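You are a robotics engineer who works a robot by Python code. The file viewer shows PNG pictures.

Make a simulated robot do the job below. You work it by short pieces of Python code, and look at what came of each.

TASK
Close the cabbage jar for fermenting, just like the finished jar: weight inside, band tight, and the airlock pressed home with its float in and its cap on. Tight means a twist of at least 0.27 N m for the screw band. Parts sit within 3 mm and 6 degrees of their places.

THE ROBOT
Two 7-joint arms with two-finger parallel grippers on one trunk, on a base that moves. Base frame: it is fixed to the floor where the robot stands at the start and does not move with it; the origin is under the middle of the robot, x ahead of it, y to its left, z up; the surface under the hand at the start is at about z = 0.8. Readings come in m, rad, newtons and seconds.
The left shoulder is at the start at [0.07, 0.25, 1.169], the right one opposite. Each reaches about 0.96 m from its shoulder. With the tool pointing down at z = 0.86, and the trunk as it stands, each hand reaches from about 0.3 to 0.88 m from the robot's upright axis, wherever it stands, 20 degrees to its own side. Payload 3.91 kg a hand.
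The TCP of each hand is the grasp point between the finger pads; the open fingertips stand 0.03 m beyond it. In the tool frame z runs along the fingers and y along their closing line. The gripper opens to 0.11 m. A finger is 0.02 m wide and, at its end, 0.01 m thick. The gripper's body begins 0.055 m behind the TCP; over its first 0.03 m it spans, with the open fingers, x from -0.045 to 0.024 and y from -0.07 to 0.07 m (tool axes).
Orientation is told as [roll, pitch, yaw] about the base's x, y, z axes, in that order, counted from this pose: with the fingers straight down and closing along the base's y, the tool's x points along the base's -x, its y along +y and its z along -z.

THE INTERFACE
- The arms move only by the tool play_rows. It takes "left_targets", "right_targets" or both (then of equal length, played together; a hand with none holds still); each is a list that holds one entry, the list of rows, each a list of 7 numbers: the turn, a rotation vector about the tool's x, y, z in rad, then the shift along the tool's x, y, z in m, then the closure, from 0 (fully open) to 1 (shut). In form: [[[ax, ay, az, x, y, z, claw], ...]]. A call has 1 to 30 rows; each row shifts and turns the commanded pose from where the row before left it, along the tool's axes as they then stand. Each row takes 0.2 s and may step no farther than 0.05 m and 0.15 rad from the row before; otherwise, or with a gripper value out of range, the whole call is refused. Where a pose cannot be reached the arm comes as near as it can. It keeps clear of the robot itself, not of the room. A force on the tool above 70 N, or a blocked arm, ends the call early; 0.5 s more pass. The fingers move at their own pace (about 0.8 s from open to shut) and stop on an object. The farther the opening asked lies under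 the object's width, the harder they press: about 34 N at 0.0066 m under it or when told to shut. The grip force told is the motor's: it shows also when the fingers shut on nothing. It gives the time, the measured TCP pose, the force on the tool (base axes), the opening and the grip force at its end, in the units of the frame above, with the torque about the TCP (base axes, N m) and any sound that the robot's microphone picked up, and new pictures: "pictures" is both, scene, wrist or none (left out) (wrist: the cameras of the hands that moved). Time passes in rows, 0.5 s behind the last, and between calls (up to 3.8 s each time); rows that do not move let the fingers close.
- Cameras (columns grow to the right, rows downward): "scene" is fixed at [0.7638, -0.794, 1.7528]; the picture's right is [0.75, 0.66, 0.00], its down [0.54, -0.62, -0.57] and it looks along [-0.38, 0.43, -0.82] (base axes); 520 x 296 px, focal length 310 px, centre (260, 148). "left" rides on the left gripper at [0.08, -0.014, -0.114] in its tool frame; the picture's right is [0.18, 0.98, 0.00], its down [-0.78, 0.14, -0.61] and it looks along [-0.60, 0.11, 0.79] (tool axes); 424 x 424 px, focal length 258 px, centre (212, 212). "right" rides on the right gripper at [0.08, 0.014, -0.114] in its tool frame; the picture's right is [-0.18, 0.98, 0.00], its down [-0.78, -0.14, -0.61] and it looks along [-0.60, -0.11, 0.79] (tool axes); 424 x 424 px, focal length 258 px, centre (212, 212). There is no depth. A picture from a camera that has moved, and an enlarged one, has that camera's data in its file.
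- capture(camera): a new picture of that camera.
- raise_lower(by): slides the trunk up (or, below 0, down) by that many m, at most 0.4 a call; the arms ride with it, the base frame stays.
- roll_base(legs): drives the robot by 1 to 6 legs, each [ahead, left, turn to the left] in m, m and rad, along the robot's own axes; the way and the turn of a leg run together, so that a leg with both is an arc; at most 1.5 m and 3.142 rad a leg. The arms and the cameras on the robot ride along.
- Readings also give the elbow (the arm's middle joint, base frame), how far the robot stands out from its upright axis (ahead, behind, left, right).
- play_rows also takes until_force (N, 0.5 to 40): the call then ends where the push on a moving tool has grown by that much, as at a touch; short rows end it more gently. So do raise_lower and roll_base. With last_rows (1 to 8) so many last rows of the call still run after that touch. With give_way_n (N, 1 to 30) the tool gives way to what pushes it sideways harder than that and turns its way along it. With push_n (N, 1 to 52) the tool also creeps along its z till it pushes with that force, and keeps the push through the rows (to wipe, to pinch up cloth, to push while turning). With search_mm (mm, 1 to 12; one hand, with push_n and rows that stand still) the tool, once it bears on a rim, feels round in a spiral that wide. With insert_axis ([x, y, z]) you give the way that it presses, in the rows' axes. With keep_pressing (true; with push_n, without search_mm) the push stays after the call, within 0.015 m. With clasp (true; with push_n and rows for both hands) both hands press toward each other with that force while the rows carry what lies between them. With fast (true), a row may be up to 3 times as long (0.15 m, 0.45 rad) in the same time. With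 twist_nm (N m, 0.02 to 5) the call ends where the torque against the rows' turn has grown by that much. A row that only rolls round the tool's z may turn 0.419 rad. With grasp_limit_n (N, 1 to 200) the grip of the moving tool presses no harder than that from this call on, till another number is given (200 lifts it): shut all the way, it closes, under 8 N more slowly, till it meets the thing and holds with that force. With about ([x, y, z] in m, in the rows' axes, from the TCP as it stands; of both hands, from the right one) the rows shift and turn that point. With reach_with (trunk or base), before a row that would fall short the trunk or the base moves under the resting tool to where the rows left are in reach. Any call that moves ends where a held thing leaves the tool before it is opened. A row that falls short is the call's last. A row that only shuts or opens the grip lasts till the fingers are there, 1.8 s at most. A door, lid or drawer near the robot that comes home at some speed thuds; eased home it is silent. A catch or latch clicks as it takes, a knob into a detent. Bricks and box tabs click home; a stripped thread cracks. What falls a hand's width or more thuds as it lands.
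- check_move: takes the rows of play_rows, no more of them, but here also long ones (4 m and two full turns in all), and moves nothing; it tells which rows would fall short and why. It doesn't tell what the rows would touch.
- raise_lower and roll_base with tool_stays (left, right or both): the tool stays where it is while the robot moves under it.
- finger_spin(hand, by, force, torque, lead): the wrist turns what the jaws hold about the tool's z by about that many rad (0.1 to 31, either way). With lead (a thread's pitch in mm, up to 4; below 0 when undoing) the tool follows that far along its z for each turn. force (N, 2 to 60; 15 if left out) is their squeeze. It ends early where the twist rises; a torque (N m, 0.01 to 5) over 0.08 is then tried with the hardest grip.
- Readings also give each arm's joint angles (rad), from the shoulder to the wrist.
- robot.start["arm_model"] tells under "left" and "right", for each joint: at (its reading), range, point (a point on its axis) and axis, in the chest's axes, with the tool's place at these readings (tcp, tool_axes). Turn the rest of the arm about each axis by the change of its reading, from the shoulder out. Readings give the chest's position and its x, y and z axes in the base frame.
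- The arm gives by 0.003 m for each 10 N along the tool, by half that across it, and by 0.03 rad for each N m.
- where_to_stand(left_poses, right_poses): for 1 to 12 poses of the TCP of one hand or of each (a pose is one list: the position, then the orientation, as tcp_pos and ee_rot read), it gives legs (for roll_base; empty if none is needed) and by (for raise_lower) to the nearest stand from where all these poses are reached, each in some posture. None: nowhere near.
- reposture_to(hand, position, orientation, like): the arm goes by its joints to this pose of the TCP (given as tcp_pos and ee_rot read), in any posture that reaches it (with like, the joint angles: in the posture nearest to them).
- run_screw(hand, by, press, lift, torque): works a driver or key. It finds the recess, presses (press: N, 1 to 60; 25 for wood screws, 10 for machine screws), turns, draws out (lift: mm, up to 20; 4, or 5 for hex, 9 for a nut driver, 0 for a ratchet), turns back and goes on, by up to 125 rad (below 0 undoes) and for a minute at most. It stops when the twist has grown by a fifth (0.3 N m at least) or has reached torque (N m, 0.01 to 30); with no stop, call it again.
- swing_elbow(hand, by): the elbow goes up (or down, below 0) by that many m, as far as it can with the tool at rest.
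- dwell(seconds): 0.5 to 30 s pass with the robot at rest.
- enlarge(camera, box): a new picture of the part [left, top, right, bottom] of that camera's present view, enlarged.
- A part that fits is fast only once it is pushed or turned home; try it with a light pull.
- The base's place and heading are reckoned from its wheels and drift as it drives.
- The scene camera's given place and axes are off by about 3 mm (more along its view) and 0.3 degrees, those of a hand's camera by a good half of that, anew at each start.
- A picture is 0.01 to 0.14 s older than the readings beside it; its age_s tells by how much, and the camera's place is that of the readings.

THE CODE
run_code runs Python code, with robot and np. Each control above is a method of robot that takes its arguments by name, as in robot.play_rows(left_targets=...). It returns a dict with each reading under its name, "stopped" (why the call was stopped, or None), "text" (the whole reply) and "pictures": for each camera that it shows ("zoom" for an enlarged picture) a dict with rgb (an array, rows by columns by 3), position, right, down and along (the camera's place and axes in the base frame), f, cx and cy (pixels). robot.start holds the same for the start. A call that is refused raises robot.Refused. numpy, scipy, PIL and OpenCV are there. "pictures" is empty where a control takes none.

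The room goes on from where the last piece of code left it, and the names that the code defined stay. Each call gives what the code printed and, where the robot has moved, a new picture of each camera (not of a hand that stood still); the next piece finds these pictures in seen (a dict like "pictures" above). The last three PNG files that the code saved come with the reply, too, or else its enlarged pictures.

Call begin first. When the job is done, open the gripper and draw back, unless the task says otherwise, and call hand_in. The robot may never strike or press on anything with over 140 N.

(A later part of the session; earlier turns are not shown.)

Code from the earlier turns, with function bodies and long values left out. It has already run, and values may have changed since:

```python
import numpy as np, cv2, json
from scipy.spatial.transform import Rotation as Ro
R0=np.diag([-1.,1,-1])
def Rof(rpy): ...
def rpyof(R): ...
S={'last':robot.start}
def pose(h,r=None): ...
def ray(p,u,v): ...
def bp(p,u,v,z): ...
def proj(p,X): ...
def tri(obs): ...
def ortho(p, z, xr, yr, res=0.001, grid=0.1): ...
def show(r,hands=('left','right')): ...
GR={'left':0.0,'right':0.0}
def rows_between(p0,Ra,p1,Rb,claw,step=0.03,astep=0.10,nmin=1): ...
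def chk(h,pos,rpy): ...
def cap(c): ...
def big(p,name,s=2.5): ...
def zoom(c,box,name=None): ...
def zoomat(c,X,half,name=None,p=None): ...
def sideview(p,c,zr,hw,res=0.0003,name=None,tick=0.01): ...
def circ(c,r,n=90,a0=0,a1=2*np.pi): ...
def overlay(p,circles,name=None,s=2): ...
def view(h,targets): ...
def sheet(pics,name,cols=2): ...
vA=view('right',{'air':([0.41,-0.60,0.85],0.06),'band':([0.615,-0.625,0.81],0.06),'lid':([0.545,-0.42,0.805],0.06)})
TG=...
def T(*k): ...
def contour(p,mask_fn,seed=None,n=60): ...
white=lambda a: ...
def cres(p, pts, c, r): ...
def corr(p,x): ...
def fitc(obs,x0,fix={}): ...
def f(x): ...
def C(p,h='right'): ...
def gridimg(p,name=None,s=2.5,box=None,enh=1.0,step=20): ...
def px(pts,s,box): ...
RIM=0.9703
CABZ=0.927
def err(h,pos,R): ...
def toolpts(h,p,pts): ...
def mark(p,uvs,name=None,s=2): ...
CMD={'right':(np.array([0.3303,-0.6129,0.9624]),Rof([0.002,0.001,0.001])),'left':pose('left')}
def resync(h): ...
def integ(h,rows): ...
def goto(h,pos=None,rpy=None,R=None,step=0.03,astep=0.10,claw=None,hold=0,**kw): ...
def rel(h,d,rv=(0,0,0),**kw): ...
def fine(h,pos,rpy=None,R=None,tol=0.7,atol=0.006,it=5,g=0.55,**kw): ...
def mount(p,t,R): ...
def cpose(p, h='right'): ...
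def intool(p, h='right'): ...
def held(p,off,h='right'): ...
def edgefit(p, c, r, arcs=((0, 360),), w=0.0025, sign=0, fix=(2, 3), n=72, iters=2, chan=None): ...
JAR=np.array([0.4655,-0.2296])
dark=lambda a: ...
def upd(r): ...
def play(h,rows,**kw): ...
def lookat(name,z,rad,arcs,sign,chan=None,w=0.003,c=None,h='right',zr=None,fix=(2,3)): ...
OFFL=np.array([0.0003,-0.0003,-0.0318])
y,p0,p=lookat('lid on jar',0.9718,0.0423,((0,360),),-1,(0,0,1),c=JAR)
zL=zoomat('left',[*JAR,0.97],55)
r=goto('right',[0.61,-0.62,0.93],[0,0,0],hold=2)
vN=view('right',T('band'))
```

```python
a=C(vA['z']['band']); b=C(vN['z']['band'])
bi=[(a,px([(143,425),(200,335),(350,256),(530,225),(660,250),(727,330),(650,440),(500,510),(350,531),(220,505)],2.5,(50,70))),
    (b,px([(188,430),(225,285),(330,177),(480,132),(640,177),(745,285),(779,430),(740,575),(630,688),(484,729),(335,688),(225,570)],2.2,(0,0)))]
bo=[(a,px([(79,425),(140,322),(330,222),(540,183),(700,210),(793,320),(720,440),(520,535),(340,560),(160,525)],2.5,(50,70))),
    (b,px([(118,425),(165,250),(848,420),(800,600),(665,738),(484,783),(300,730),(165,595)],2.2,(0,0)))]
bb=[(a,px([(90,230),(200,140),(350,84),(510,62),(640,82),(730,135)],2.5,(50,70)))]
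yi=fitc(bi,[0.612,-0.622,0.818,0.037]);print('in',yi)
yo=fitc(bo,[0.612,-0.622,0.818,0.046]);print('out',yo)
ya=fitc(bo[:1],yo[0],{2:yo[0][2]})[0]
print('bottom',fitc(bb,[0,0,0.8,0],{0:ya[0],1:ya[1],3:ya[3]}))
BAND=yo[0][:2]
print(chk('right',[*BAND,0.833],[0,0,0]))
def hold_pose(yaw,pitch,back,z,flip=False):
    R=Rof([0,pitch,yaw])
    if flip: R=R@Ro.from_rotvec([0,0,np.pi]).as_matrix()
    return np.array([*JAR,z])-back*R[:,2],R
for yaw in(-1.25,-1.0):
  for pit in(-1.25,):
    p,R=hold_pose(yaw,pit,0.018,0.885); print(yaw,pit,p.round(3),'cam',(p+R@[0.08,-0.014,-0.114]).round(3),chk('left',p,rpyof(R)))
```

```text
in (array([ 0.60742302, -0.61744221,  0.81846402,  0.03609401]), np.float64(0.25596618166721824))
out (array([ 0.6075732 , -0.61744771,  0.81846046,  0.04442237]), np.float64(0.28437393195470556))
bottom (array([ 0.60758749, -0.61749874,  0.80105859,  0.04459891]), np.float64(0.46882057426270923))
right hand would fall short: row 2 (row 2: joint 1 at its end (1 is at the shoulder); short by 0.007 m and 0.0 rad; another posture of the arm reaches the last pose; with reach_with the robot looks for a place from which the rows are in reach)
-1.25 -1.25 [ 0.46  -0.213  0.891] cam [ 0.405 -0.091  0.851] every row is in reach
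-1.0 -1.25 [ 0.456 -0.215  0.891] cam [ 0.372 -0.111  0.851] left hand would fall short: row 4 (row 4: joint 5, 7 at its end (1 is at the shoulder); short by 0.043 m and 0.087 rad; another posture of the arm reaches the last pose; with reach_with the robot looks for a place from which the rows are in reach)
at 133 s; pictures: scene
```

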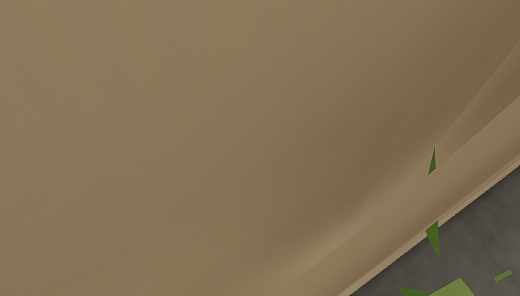

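```python
JAR=np.array([0.4655,-0.2291])
r=upd(robot.raise_lower(by=-0.07,tool_stays='both')); resync('right');resync('left'); show(r); print(r['chest position'])
print(chk('right',[*BAND,0.833],[0,0,0]))
r=goto('right',[*BAND,0.86],[0,0,0],step=0.015,hold=2); show(r,['right'])
y,p0,p=lookat('band',0.8185,0.0361,((0,360),),1,c=BAND,zr=0.052,chan=(1,1,0))
overlay(p,[(y[:3],0.0361),(y[:3],0.0445)],'a.png')
```

```text
t 134.8 stopped: None
  left pos [0.4049, -0.06, 1.0014] rot [0.002, -0.95, -1.249] F [0.4, 0.4, -0.5] T [0.02, 0.02, -0.04] gap 0.1099 grip 0.0
     q [1.44, 0.574, -1.442, 2.375, -2.175, 0.899, -2.428] elbow [0.4166, 0.4538, 1.0676]
  right pos [0.612, -0.6197, 0.9304] rot [0.002, 0.004, 0.002] F [0.5, 0.6, -0.7] T [-0.02, 0.0, 0.0] gap 0.1096 grip 0.0
     q [-0.906, 2.143, 0.466, 1.227, 2.096, -1.236, -0.059] elbow [0.2565, -0.5817, 1.2358]
[0.0027, -0.0019, 1.1114]
every row is in reach
t 136.5 stopped: None
  right pos [0.6074, -0.6179, 0.8593] rot [-0.004, 0.001, 0.005] F [-1.0, 0.9, -0.6] T [-0.01, -0.01, -0.03] gap 0.1096 grip 0.1
     q [-1.033, 2.138, 0.471, 1.243, 2.086, -1.101, -0.047] elbow [0.2709, -0.5816, 1.2109]
band [ 0.6069 -0.6201  0.8185  0.0361] rms 0.07 72 | tcp [ 0.6072 -0.6184  0.8591] [-0.005  0.     0.001] target-tcp mm [-0.3 -1.7]
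at 136 s; pictures: scene, right, a.png
```

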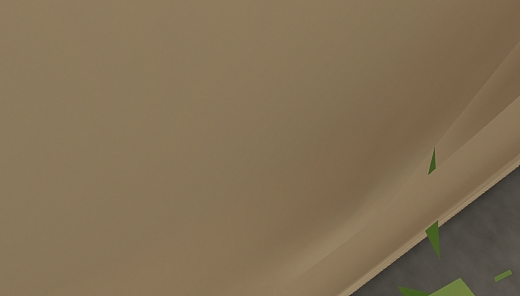

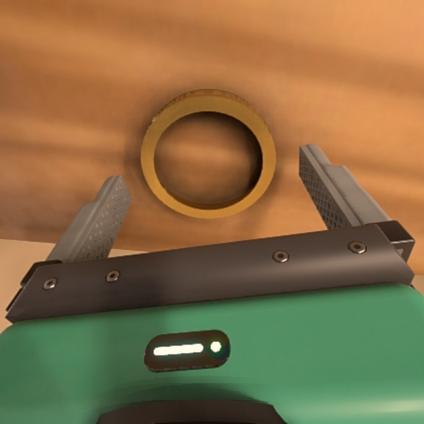

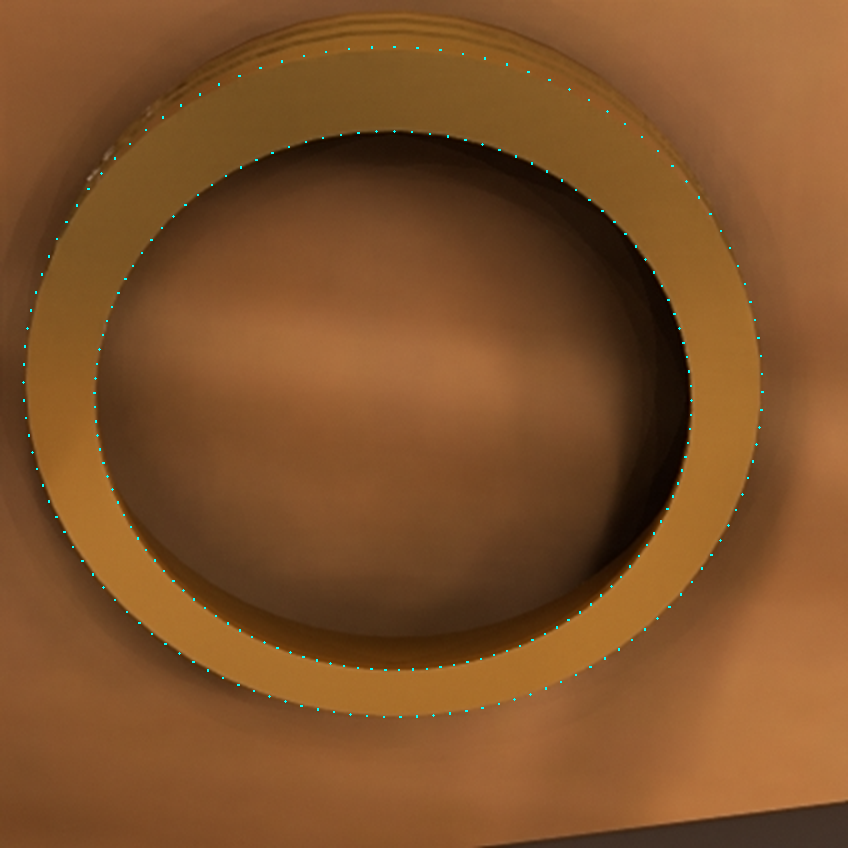

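```python
r=rel('right',[-0.0003,-0.0015,-0.0265],[0.002,0,0],step=0.003,until_force=3,hold=1); show(r,['right'])
y,p0,p=lookat('band',0.8185,0.0361,((0,360),),1,c=BAND,zr=0.056,chan=(1,1,0))
overlay(p,[(y[:3],0.0361),(y[:3],0.0445)],'a.png')
```

```text
t 139.0 stopped: None
  right pos [0.6066, -0.62, 0.8326] rot [-0.004, 0.001, 0.003] F [-0.2, 0.1, 0.3] T [-0.01, 0.03, 0.03] gap 0.1096 grip 0.1
     q [-1.096, 2.142, 0.482, 1.223, 2.093, -1.056, -0.058] elbow [0.2779, -0.5826, 1.197]
band [ 0.6071 -0.6199  0.8185  0.0361] rms 0.13 72 | tcp [ 0.6071 -0.6203  0.8329] [-0.005  0.001  0.004] target-tcp mm [-0.   0.4]
at 139 s; pictures: scene, right, a.png
```

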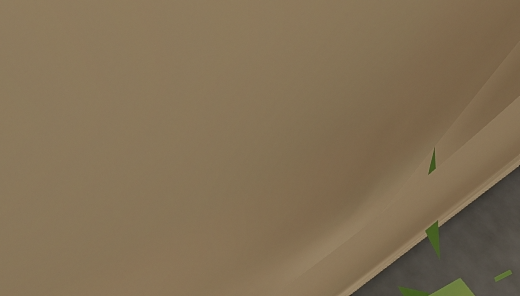

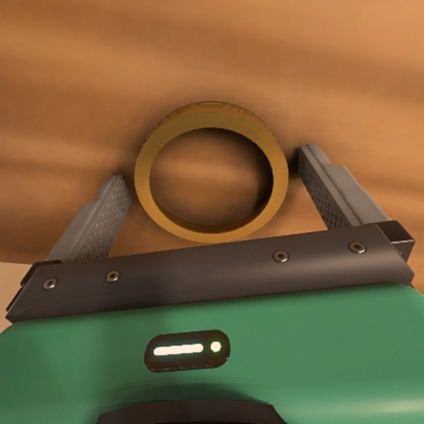

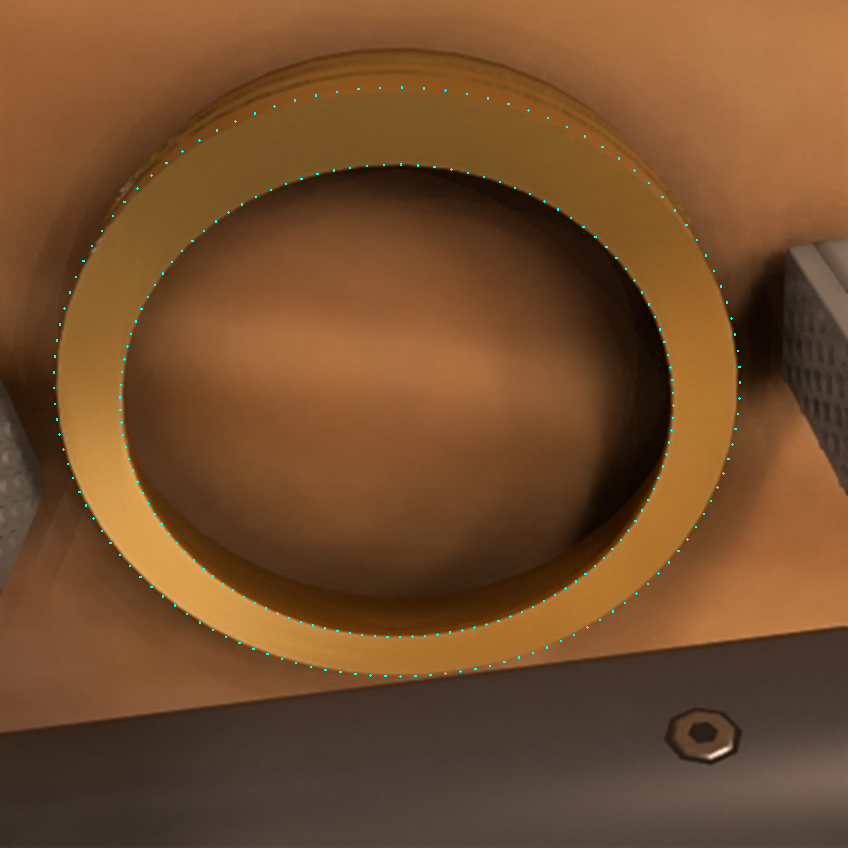

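```python
r=goto('right',claw=1.0,hold=3,grasp_limit_n=25); show(r,['right'])
r=rel('right',[0,0,0.05],step=0.012,hold=2); show(r,['right'])
z=zoom('right',[120,85,300,265]); zt=intool(z)
yb,e,pts=edgefit(zt,[0,0,-0.0144],0.0360,sign=0,fix=(3,)); print(yb.round(4),e,len(pts))
yb2,e,pts=edgefit(zt,[0,0,-0.0144],0.0360,sign=0,fix=(2,)); print(yb2.round(4),e,len(pts))
overlay(zt,[(yb[:3],0.036),(yb[:3],0.0443)],'a.png')
```

```text
t 140.5 stopped: None
  right pos [0.6082, -0.6201, 0.8331] rot [-0.001, 0.003, 0.002] F [0.1, 0.0, 0.5] T [0.04, 0.02, 0.03] gap 0.0895 grip 22.8
     q [-1.101, 2.145, 0.487, 1.216, 2.1, -1.061, -0.063] elbow [0.2804, -0.5811, 1.1965]
t 142.1 stopped: None
  right pos [0.6073, -0.6191, 0.8831] rot [-0.001, 0.003, 0.002] F [-0.2, 0.0, -0.4] T [-0.05, 0.04, 0.0] gap 0.0895 grip 23.3
     q [-0.986, 2.129, 0.475, 1.244, 2.079, -1.152, -0.049] elbow [0.264, -0.5851, 1.2192]
[-0.0005 -0.0002 -0.0139  0.036 ] 0.19184678584574777 72
[-0.0002 -0.0002 -0.0144  0.0361] 0.19175764445091825 72
at 142 s; pictures: scene, right, a.png
```

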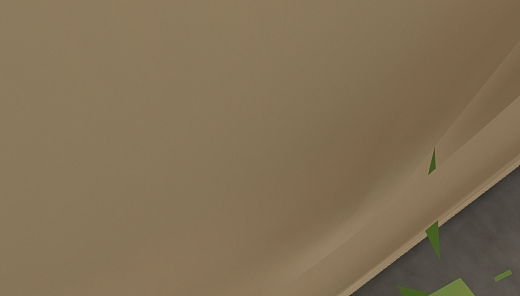

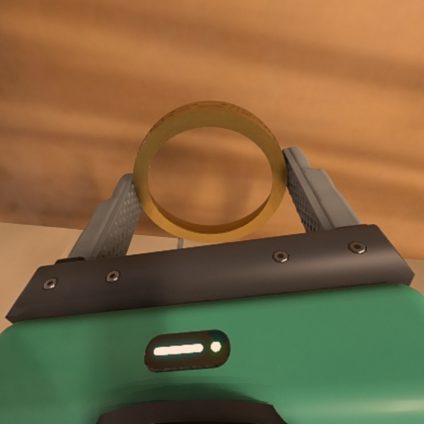

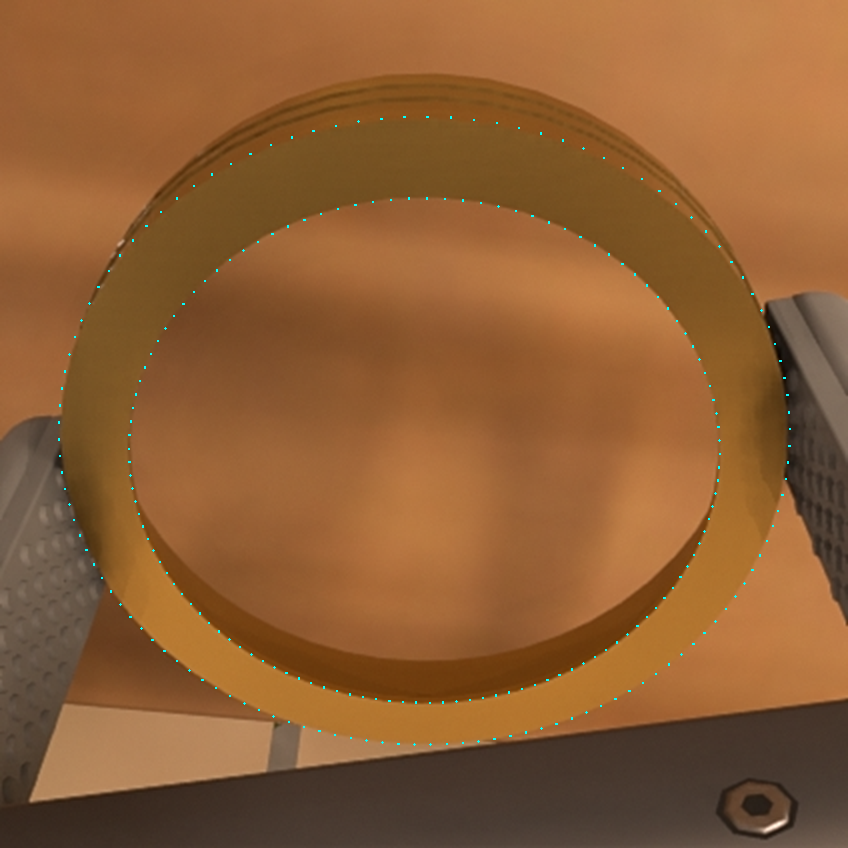

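```python
OFFB=np.array([0.0003,-0.0002,-0.0152])
r=goto('right',[0.59,-0.58,1.05],[0,0,0])
r=goto('right',[0.52,-0.40,1.06],[0,0,1.5],astep=0.14); show(r,['right'])
print(chk('right',[*JAR,1.05],[0,0,3.1]))
r=goto('right',[0.50,-0.33,1.06],[0,0,3.1],astep=0.14)
r=goto('right',[*JAR,1.05],[0,0,3.1],step=0.02,hold=2); show(r)
y,p0,p=lookat('lid on jar',0.9718,0.0423,((-60,60),),-1,(0,0,1),c=JAR); print('held',held(p0,OFFB).round(4))
overlay(p,[(y[:3],0.0423),([*y[:2],y[2]+0.0105],0.0109)],'a.png')
zL=zoomat('left',[*JAR,0.99],55); sideview(zL,JAR,(0.94,1.05),0.06,0.00013,'b.png')
```

```text
t 146.6 stopped: None
  right pos [0.5189, -0.4, 1.0601] rot [-0.002, 0.002, 1.495] F [-0.3, -0.1, -0.9] T [-0.02, 0.02, 0.03] gap 0.0895 grip 23.1
     q [-0.565, 2.11, 0.651, 1.869, 2.0, -1.454, -0.911] elbow [0.1992, -0.5885, 1.2878]
every row is in reach
t 151.7 stopped: None
  left pos [0.4072, -0.0603, 0.9996] rot [0.002, -0.95, -1.249] F [0.1, -0.9, -0.6] T [-0.02, -0.01, -0.01] gap 0.1099 grip 0.0
     q [1.438, 0.572, -1.443, 2.374, -2.178, 0.897, -2.429] elbow [0.4138, 0.449, 1.0701]
  right pos [0.464, -0.2295, 1.0483] rot [0.001, 0.0, 3.097] F [0.3, 0.6, -0.3] T [0.03, -0.01, 0.01] gap 0.0895 grip 23.5
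     q [-0.726, 2.309, 0.929, 2.122, 2.049, -1.342, -2.042] elbow [0.2671, -0.5363, 1.3136]
lid on jar [ 0.4663 -0.2295  0.9718  0.0423] rms 0.23 24 | tcp [ 0.4646 -0.2299  1.0475] [3.000e-03 2.000e-03 3.096e+00] target-tcp mm [1.7 0.3]
held [ 0.4643 -0.2297  1.0323]
at 152 s; pictures: scene, right, a.png, b.png
```

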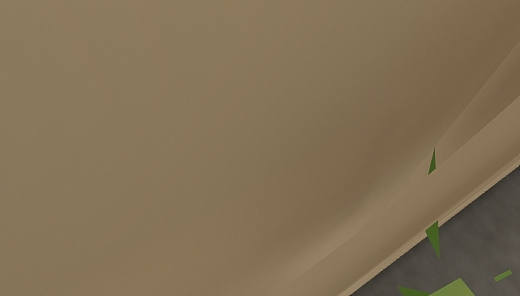

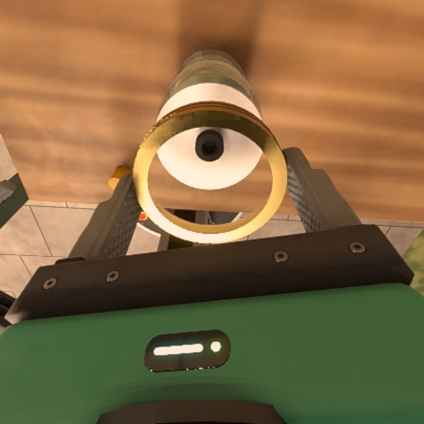

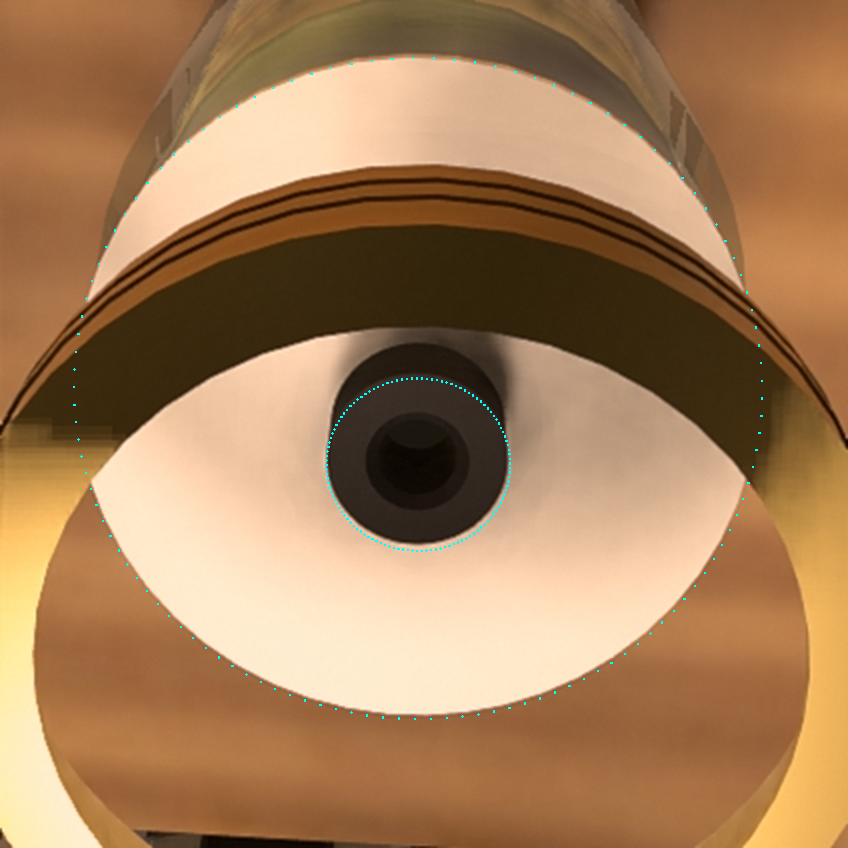

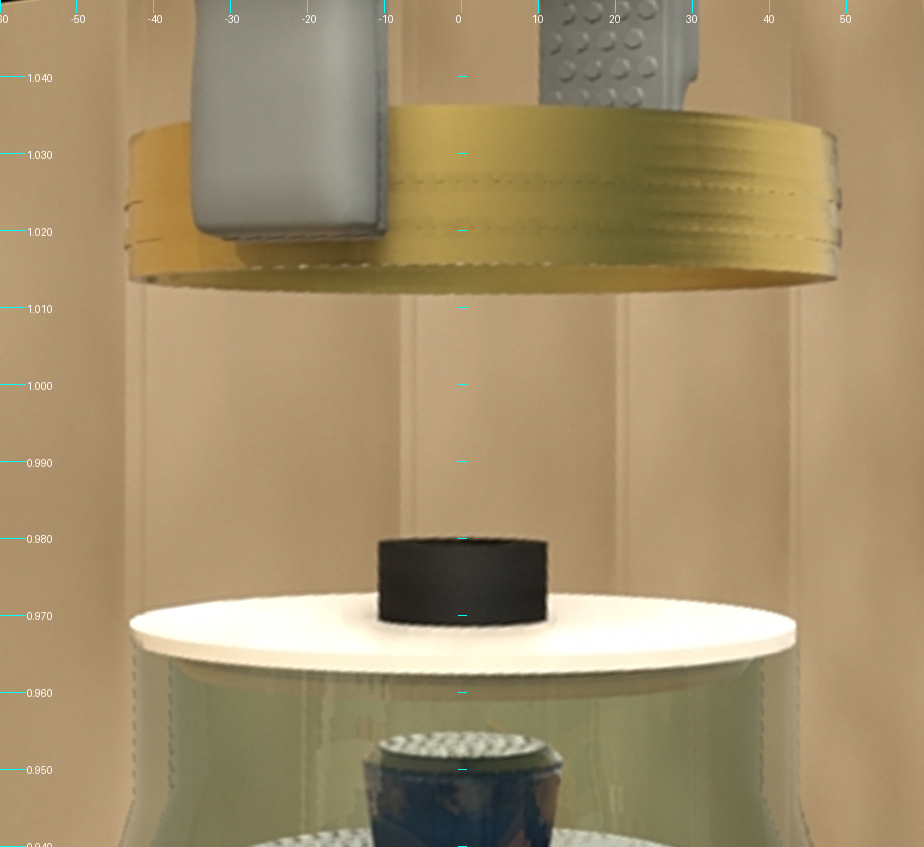

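```python
r=rel('right',[0.0022,0.0004,-0.040],step=0.008,hold=2); show(r,['right'])
def gromfit(c=None):
    z=zoom('right',[120,85,300,265]); zt=intool(z); t,R=cpose(z)
    M=R0@R.T; g0=M@(np.array([*JAR,0.9823])-t)
    yg,e,pts=edgefit(zt,g0,0.0109,arcs=((-100,100),),sign=1,w=0.003); 
    yl,e2,pts2=edgefit(zt,[yg[0],yg[1],g0[2]-0.0105],0.0109,arcs=((110,250),),sign=1,w=0.002)
    print('grommet top in tool',yg.round(4),round(e,2),'foot',yl.round(4),round(e2,2)); 
    return zt,yg,M
zt,yg,M=gromfit(); print('to move (base, mm)',(M.T@np.r_[yg[:2]-OFFB[:2],0]*1000).round(1))
overlay(zt,[(yg[:3],0.0109),(OFFB,0.0362)],'a.png')
zL=zoomat('left',[*JAR,0.975],55); sideview(zL,JAR,(0.94,1.02),0.06,0.00012,'b.png')
```

```text
t 153.4 stopped: None
  right pos [0.4683, -0.2284, 1.0082] rot [0.001, 0.0, 3.098] F [-0.1, 0.0, -0.7] T [-0.02, 0.01, -0.01] gap 0.0895 grip 23.6
     q [-0.787, 2.321, 0.885, 2.147, 1.972, -1.264, -2.016] elbow [0.2774, -0.5313, 1.3034]
grommet top in tool [ 0.0004  0.0005 -0.0249  0.0109] 0.09 foot [ 0.0011  0.0004 -0.0354  0.0109] 0.06
to move (base, mm) [-0.1 -0.7  0. ]
at 153 s; pictures: scene, right, a.png, b.png
```

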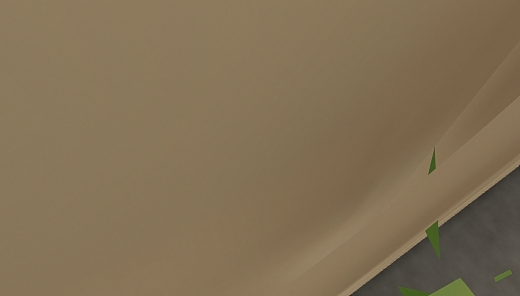

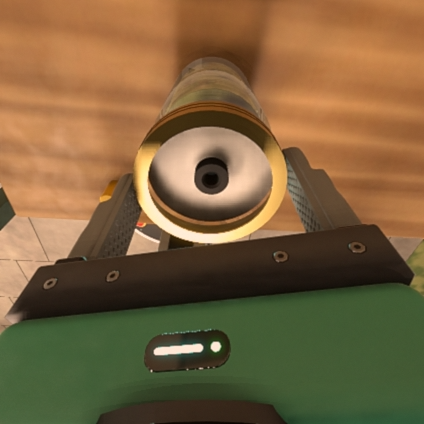

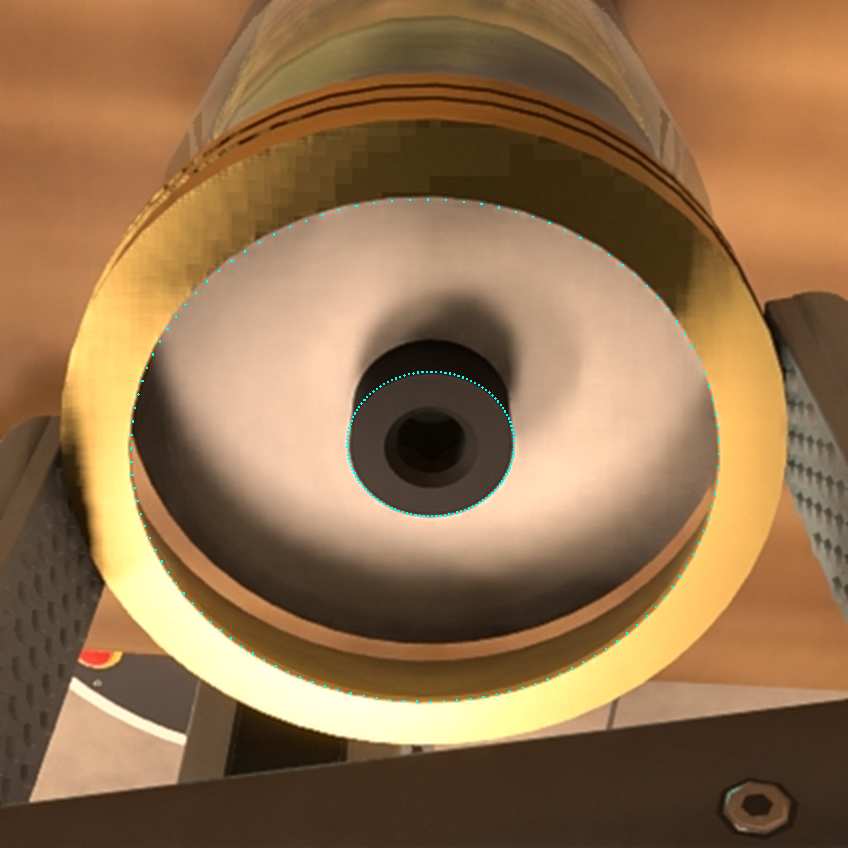

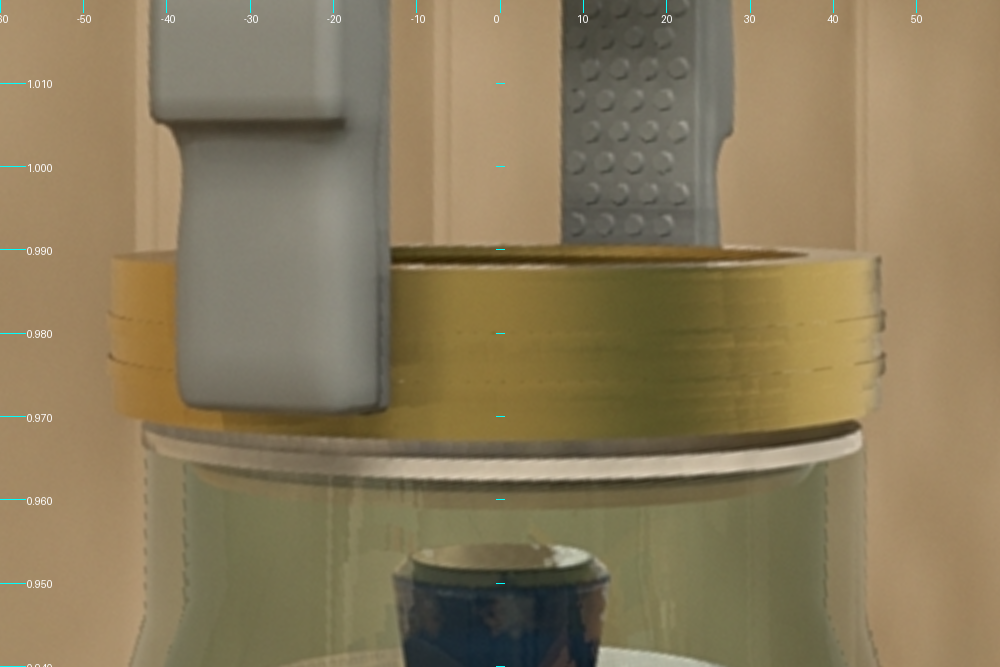

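```python
r=rel('right',[-0.0006,-0.0006,-0.001],step=0.001,until_force=3)
r=rel('right',[0,0,-0.02],step=0.0012,until_force=3.5); show(r,['right'])
zt,yg,M=gromfit(); print('to move (base, mm)',(M.T@np.r_[yg[:2]-OFFB[:2],0]*1000).round(1))
overlay(zt,[(yg[:3],0.0109),(OFFB,0.0362)],'a.png')
zL=zoomat('left',[*JAR,0.975],55); sideview(zL,JAR,(0.93,1.01),0.06,0.00012,'b.png')
```

```text
>> stopped in row 12 (right hand): the force on the tool changed by as much as was asked; the commanded pose now lies on the row's line, as far along as the tool got
t 157.1 stopped: stopped in row 12 (right hand): the force on the tool changed by as much as was asked; the commanded pose now lies on the row's line, as far along as the tool got
  right pos [0.4658, -0.2306, 0.9938] rot [-0.001, 0.0, 3.098] F [-1.5, -1.3, -1.0] T [-0.06, -0.03, 0.02] gap 0.0896 grip 20.1
     q [-0.803, 2.32, 0.869, 2.155, 1.95, -1.241, -2.007] elbow [0.2877, -0.5338, 1.2966]
grommet top in tool [-0.0003 -0.0004 -0.0128  0.0109] 0.11 foot [ 0.0006 -0.0005 -0.0233  0.0109] 0.06
to move (base, mm) [0.6 0.2 0. ]
at 157 s; pictures: scene, right, a.png, b.png
```

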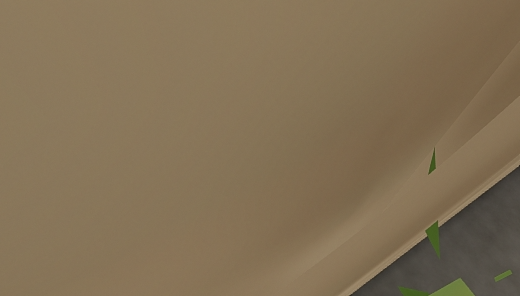

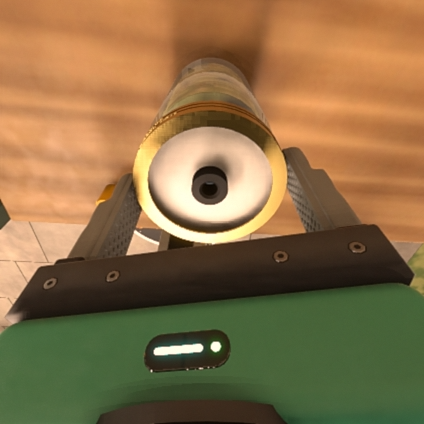

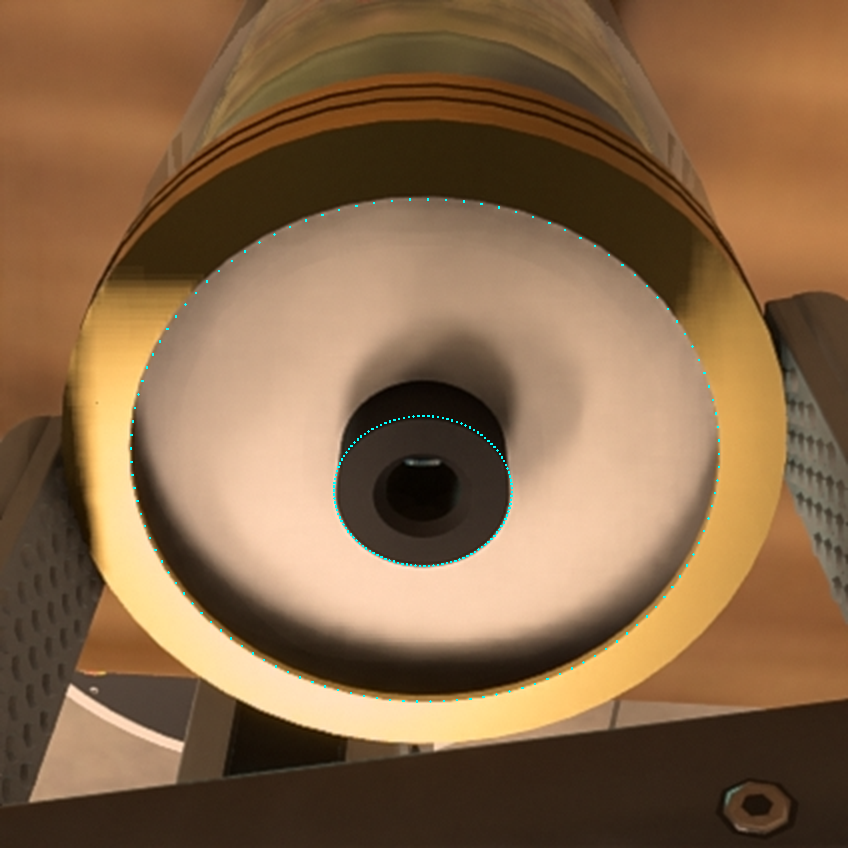

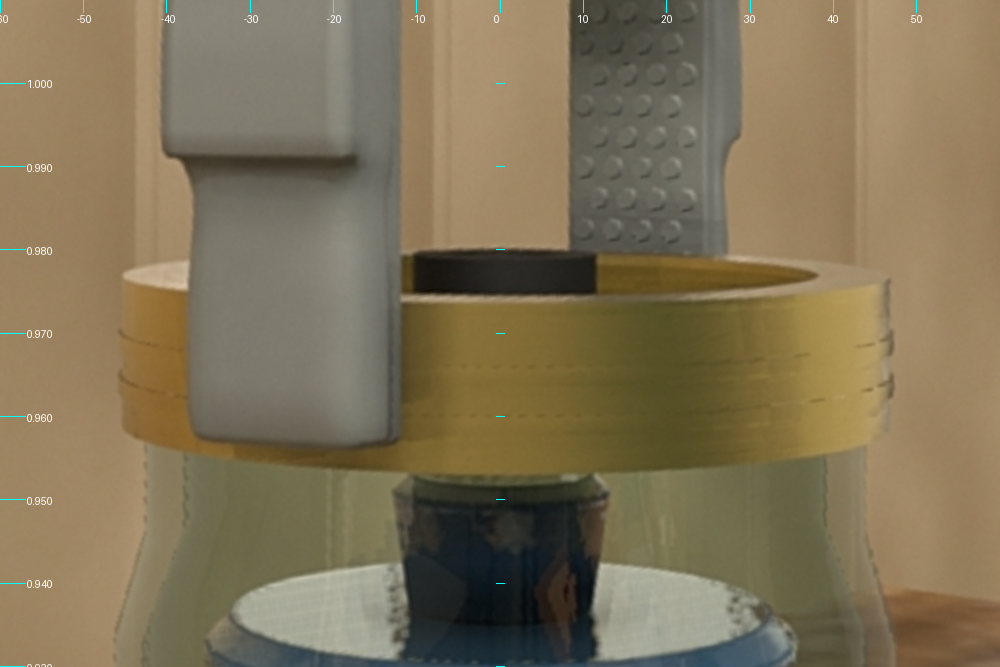

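```python
JAR=np.array([0.4658,-0.2294])
YH,PH=-1.68,-1.36
pH,RH=hold_pose(YH,PH,0.014,0.878,True)
pre=pH-0.16*RH[:,2]
print(pH.round(3),pre.round(3),'cam',(pH+RH@[0.08,-0.014,-0.114]).round(3))
A=np.array([pre[0],pre[1]+0.02,1.0])
RA=Rof([0,PH,YH])
p0,R0_=CMD['left']
rows=rows_between(p0,R0_,A,RA,0,0.05,0.15)
for sgn in(1,-1):
    rr=rows+[[0,0,sgn*np.pi/8,0,0,0,0]]*8+rows_between(A,RH,pre,RH,0,0.05)+rows_between(pre,RH,pH,RH,0,0.05)
    print(sgn,len(rr),robot.check_move(left_targets=[rr])['text'])
print([l for l in S['last']['text'].split('\n') if 'allow' in l])
```

```text
[ 0.467 -0.216  0.881] [ 0.484 -0.06   0.914] cam [ 0.492 -0.123  0.983]
1 18 left hand would fall short: row 7, 8, 9, 10, 11, 12, 13, 14, 15, 16, 17, 18 (row 7: joint 5, 7 at its end (1 is at the shoulder); short by 0.001 m and 0.122 rad; another posture of the arm reaches the last pose; with reach_with the robot looks for a place from which the rows are in reach)
-1 18 every row is in reach
["right joints allow a turn about the tool's z of: [5.061, -1.047]"]
at 157 s; pictures: scene
```

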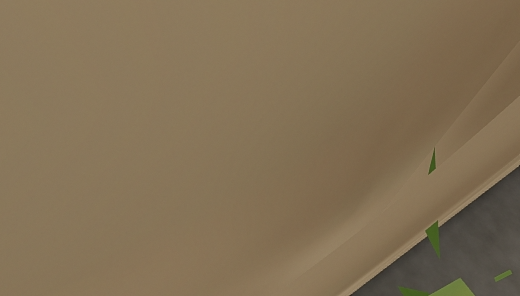

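```python
r=goto('left',A,R=RA)
r=play('left',[[0,0,-np.pi/16,0,0,0,0]]*16)
r=goto('left',pre,R=RH,step=0.015,until_force=6,hold=1); show(r)
pL=cap('left'); 
mark(pL,np.r_[proj(pL,circ([*JAR,0.80],0.046,60)),proj(pL,circ([*JAR,0.878],0.046,60))],'a.png')
big(cap('right'),'b.png',2)
```

```text
t 167.7 stopped: None
  left pos [0.4849, -0.0613, 0.914] rot [0.01, 1.365, 1.469] F [-0.1, -0.9, -0.6] T [-0.02, -0.02, 0.01] gap 0.1099 grip 0.0
     q [1.792, 0.445, -2.3, 1.913, -2.166, -0.518, 0.459] elbow [0.4329, 0.4111, 1.1818]
  right pos [0.466, -0.2305, 0.9938] rot [0.007, -0.002, 3.096] F [-1.2, 0.8, -0.5] T [-0.29, 0.03, -0.01] gap 0.0896 grip 20.0
     q [-0.805, 2.325, 0.867, 2.155, 1.948, -1.243, -2.004] elbow [0.2829, -0.5318, 1.3007]
at 168 s; pictures: scene, left, a.png, b.png
```

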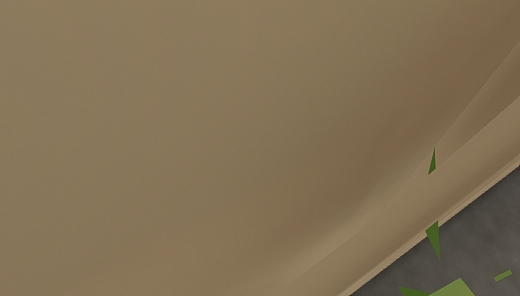

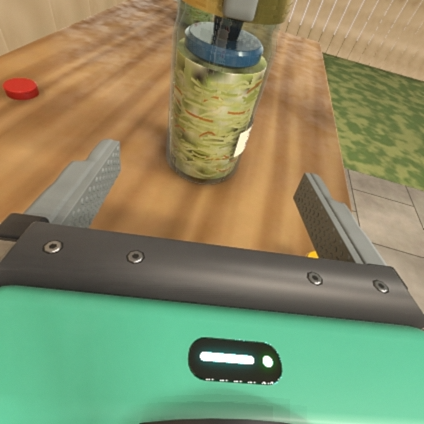

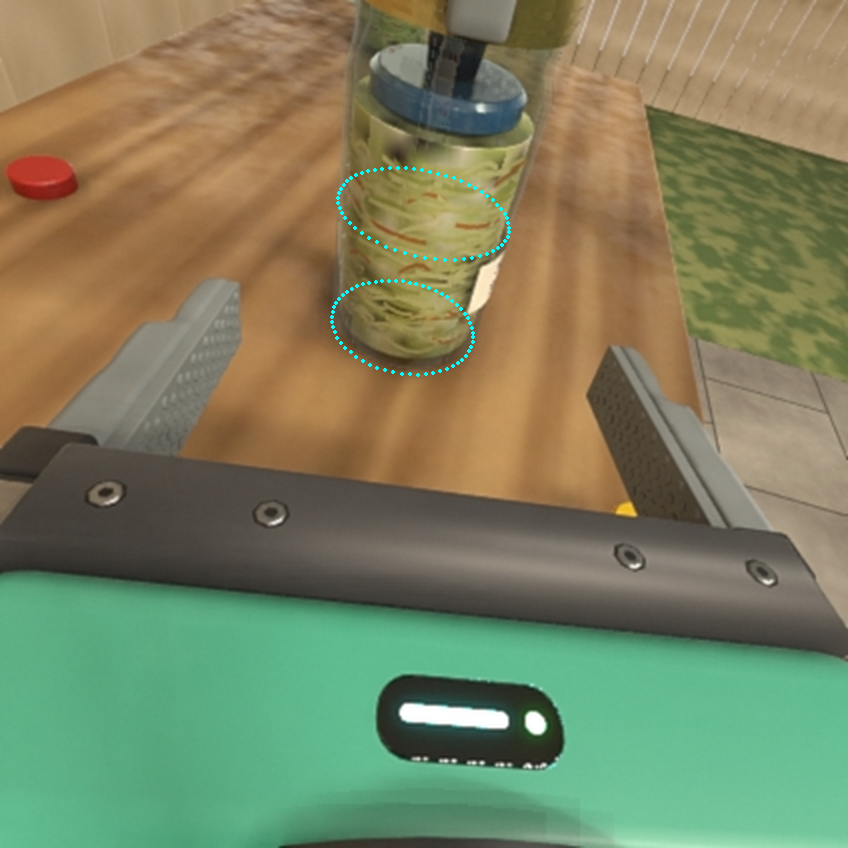

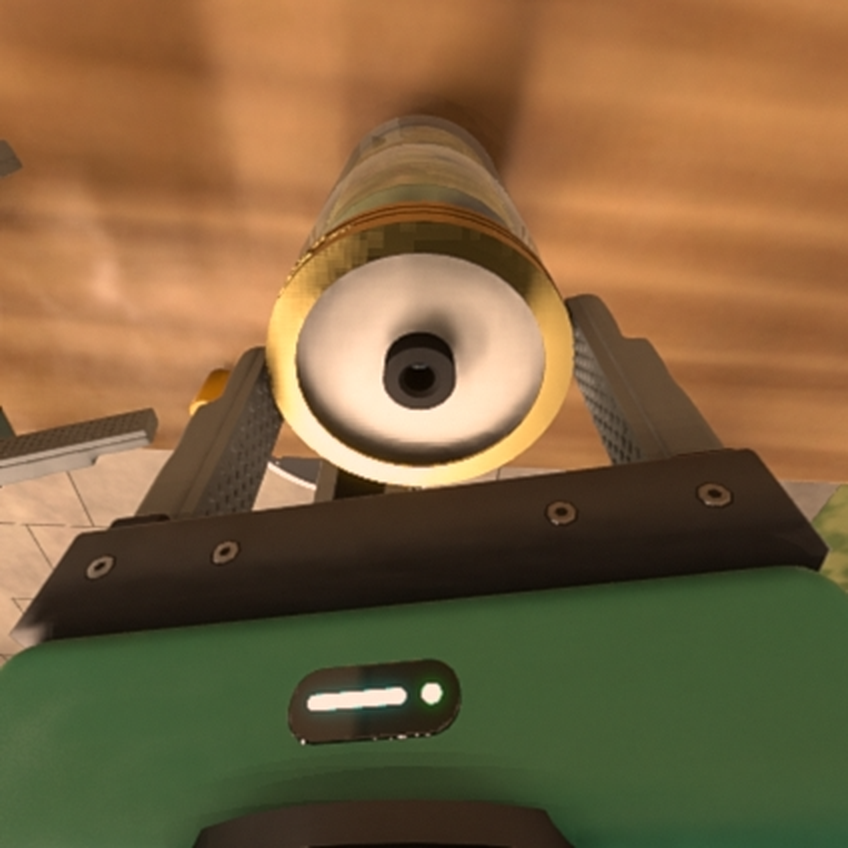

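```python
r=goto('left',pH-0.06*RH[:,2],R=RH,step=0.012,until_force=5)
if not r['stopped']: r=goto('left',pH,R=RH,step=0.005,until_force=4,hold=1)
show(r)
pL=cap('left'); 
mark(pL,np.r_[proj(pL,circ([*JAR,0.878],0.046,60)),toolpts('left',pL,[[sx*0.01,sy*0.055,zz] for sx in(-1,1) for sy in(-1,1) for zz in (0.03,0.015,0)])],'a.png')
big(cap('right'),'b.png',2)
```

```text
t 175.1 stopped: None
  left pos [0.4684, -0.2156, 0.8791] rot [0.006, 1.36, 1.467] F [0.1, 0.4, 0.5] T [0.02, 0.02, 0.02] gap 0.1099 grip 0.0
     q [1.553, 0.157, -2.07, 1.709, -2.005, -0.3, 0.304] elbow [0.4663, 0.2965, 1.095]
  right pos [0.4661, -0.2308, 0.9938] rot [0.005, -0.002, 3.096] F [-1.3, 2.5, 0.6] T [-0.22, 0.07, -0.05] gap 0.0896 grip 20.2
     q [-0.805, 2.325, 0.867, 2.155, 1.948, -1.241, -2.005] elbow [0.2829, -0.5318, 1.3007]
at 175 s; pictures: scene, left, a.png, b.png
```

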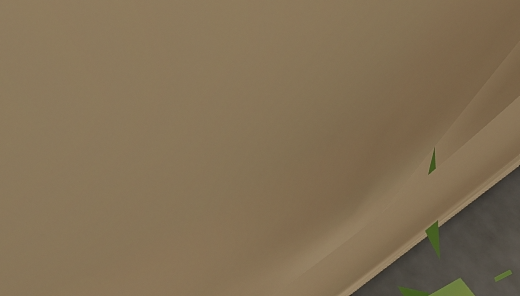

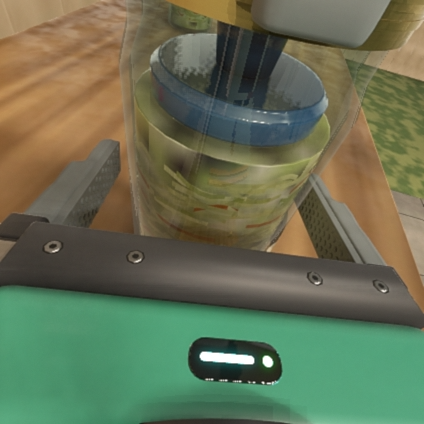

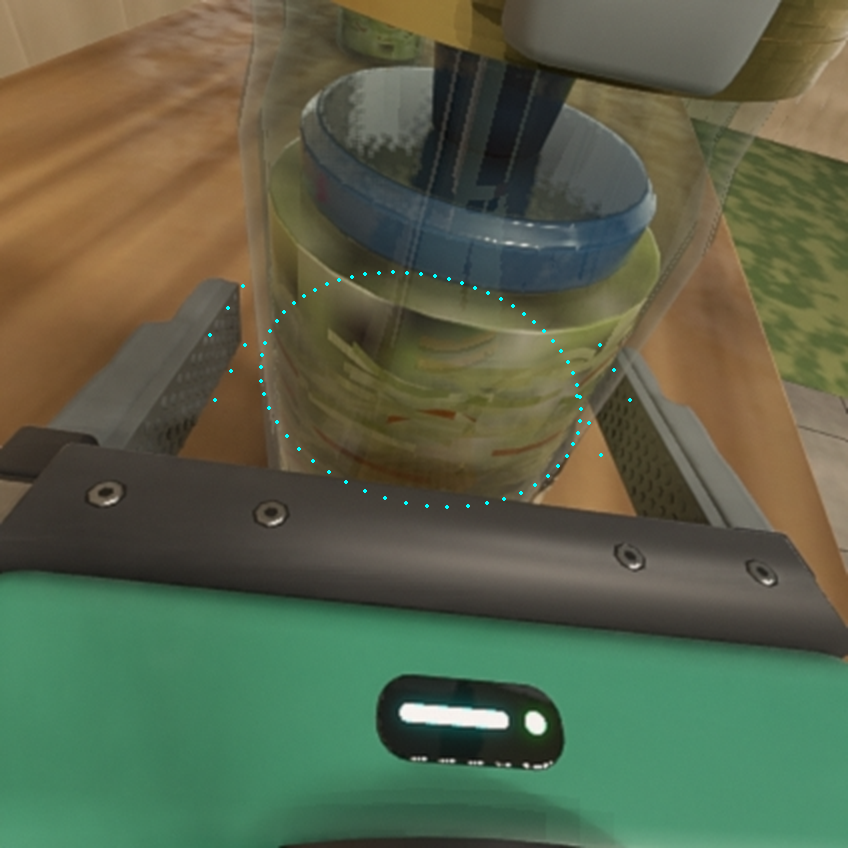

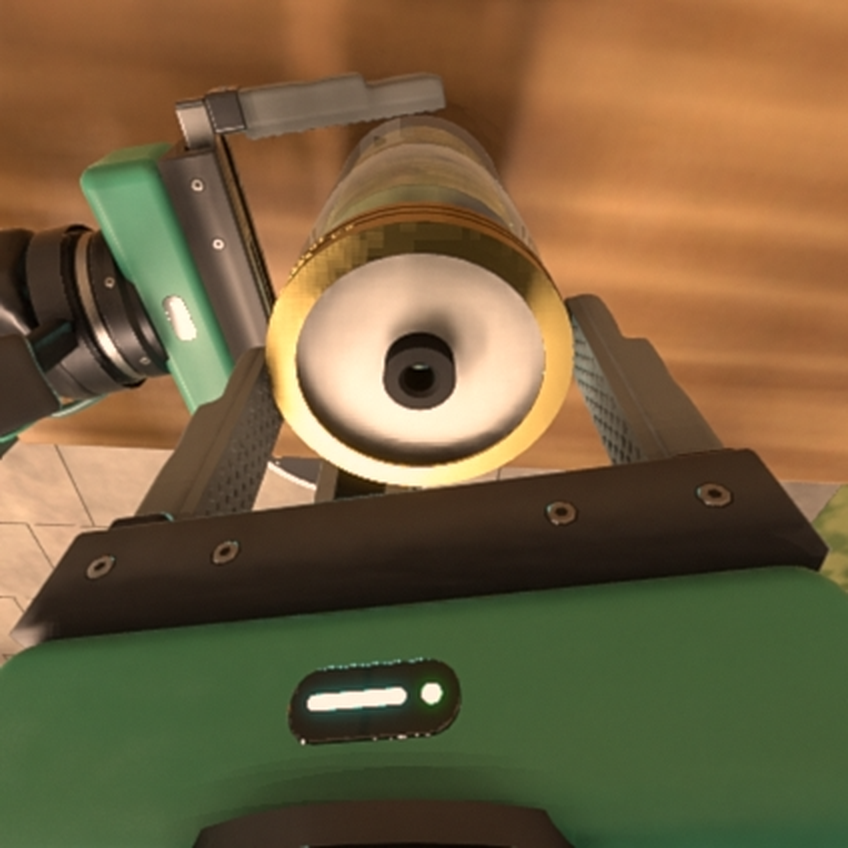

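```python
r=goto('left',claw=1.0,hold=6,grasp_limit_n=7); show(r)
r=upd(robot.dwell(seconds=1)); print(r['left_mean force'],r['right_mean force'],r['left_finger_gap'],r['left_grip_force'])
```

```text
t 177.8 stopped: None
  left pos [0.4674, -0.2158, 0.8782] rot [0.006, 1.363, 1.464] F [-1.7, -0.3, 0.2] T [-0.09, 0.02, -0.1] gap 0.0918 grip 8.2
     q [1.557, 0.155, -2.073, 1.707, -2.007, -0.305, 0.307] elbow [0.4698, 0.2932, 1.0982]
  right pos [0.4663, -0.2309, 0.9939] rot [0.005, -0.002, 3.096] F [0.6, 1.3, 0.1] T [-0.14, 0.01, -0.03] gap 0.0896 grip 20.6
     q [-0.805, 2.325, 0.867, 2.155, 1.948, -1.241, -2.004] elbow [0.2829, -0.5318, 1.3007]
[-2.35, 0.63, 0.09] [0.87, 1.44, -0.13] 0.0918 8.0
at 179 s; pictures: scene, left
```

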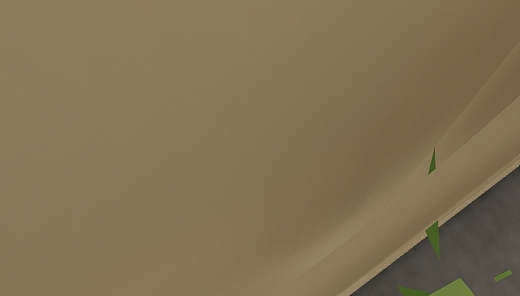

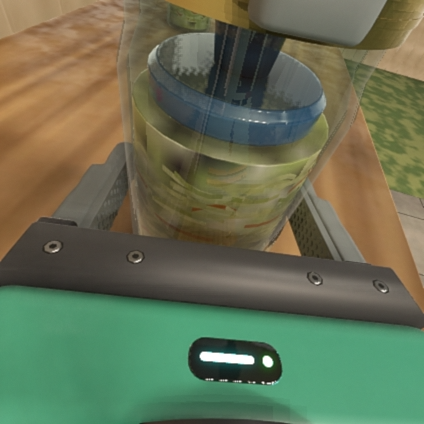

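```python
r=rel('left',[-0.0004,0,0],claw=1.0,hold=3,grasp_limit_n=200)
r=goto('right',claw=1.0,hold=3,grasp_limit_n=200); show(r)
def turn(ang,step=0.1,**kw):
    n=int(np.ceil(abs(ang)/step))
    r=play('right',[[0,0,ang/n,0,0,0,GR['right']]]*n,**kw)
    print('R',r['right_tcp_pos'],r['right_ee_rot'],'F',r['right_wrist_force'],'T',r['right_wrist_torque'],'q7',r['right_joint angles'][6],'gap',r['right_finger_gap'],r['right_grip_force'])
    print('L',r['left_tcp_pos'],'F',r['left_wrist_force'],'T',r['left_wrist_torque'],'gap',r['left_finger_gap'],r['left_grip_force'])
    return r
pL0=cap('left')
r=turn(1.5,push_n=5,twist_nm=0.3)
big(cap('left'),'a.png',1.5)
```

```text
t 180.6 stopped: None
  left pos [0.4676, -0.216, 0.8783] rot [0.007, 1.36, 1.464] F [-2.8, -0.2, 0.4] T [0.04, -0.04, -0.07] gap 0.0915 grip 33.2
     q [1.562, 0.154, -2.077, 1.707, -2.011, -0.309, 0.314] elbow [0.4658, 0.2965, 1.1007]
  right pos [0.4675, -0.2302, 0.9956] rot [0.003, 0.001, 3.104] F [1.4, 1.1, 0.5] T [-0.05, -0.03, -0.04] gap 0.0891 grip 32.8
     q [-0.803, 2.323, 0.867, 2.155, 1.948, -1.243, -2.011] elbow [0.2843, -0.5315, 1.3019]
R [0.4655, -0.2313, 0.9936] [0.008, 0.0, 1.601] F [-2.3, -1.6, 3.5] T [-0.01, 0.34, 0.03] q7 -0.593 gap 0.0891 33.2
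L [0.4678, -0.2157, 0.8781] F [-1.6, 1.9, -0.6] T [-0.09, -0.04, -0.1] gap 0.0915 33.0
at 184 s; pictures: scene, right, a.png
```

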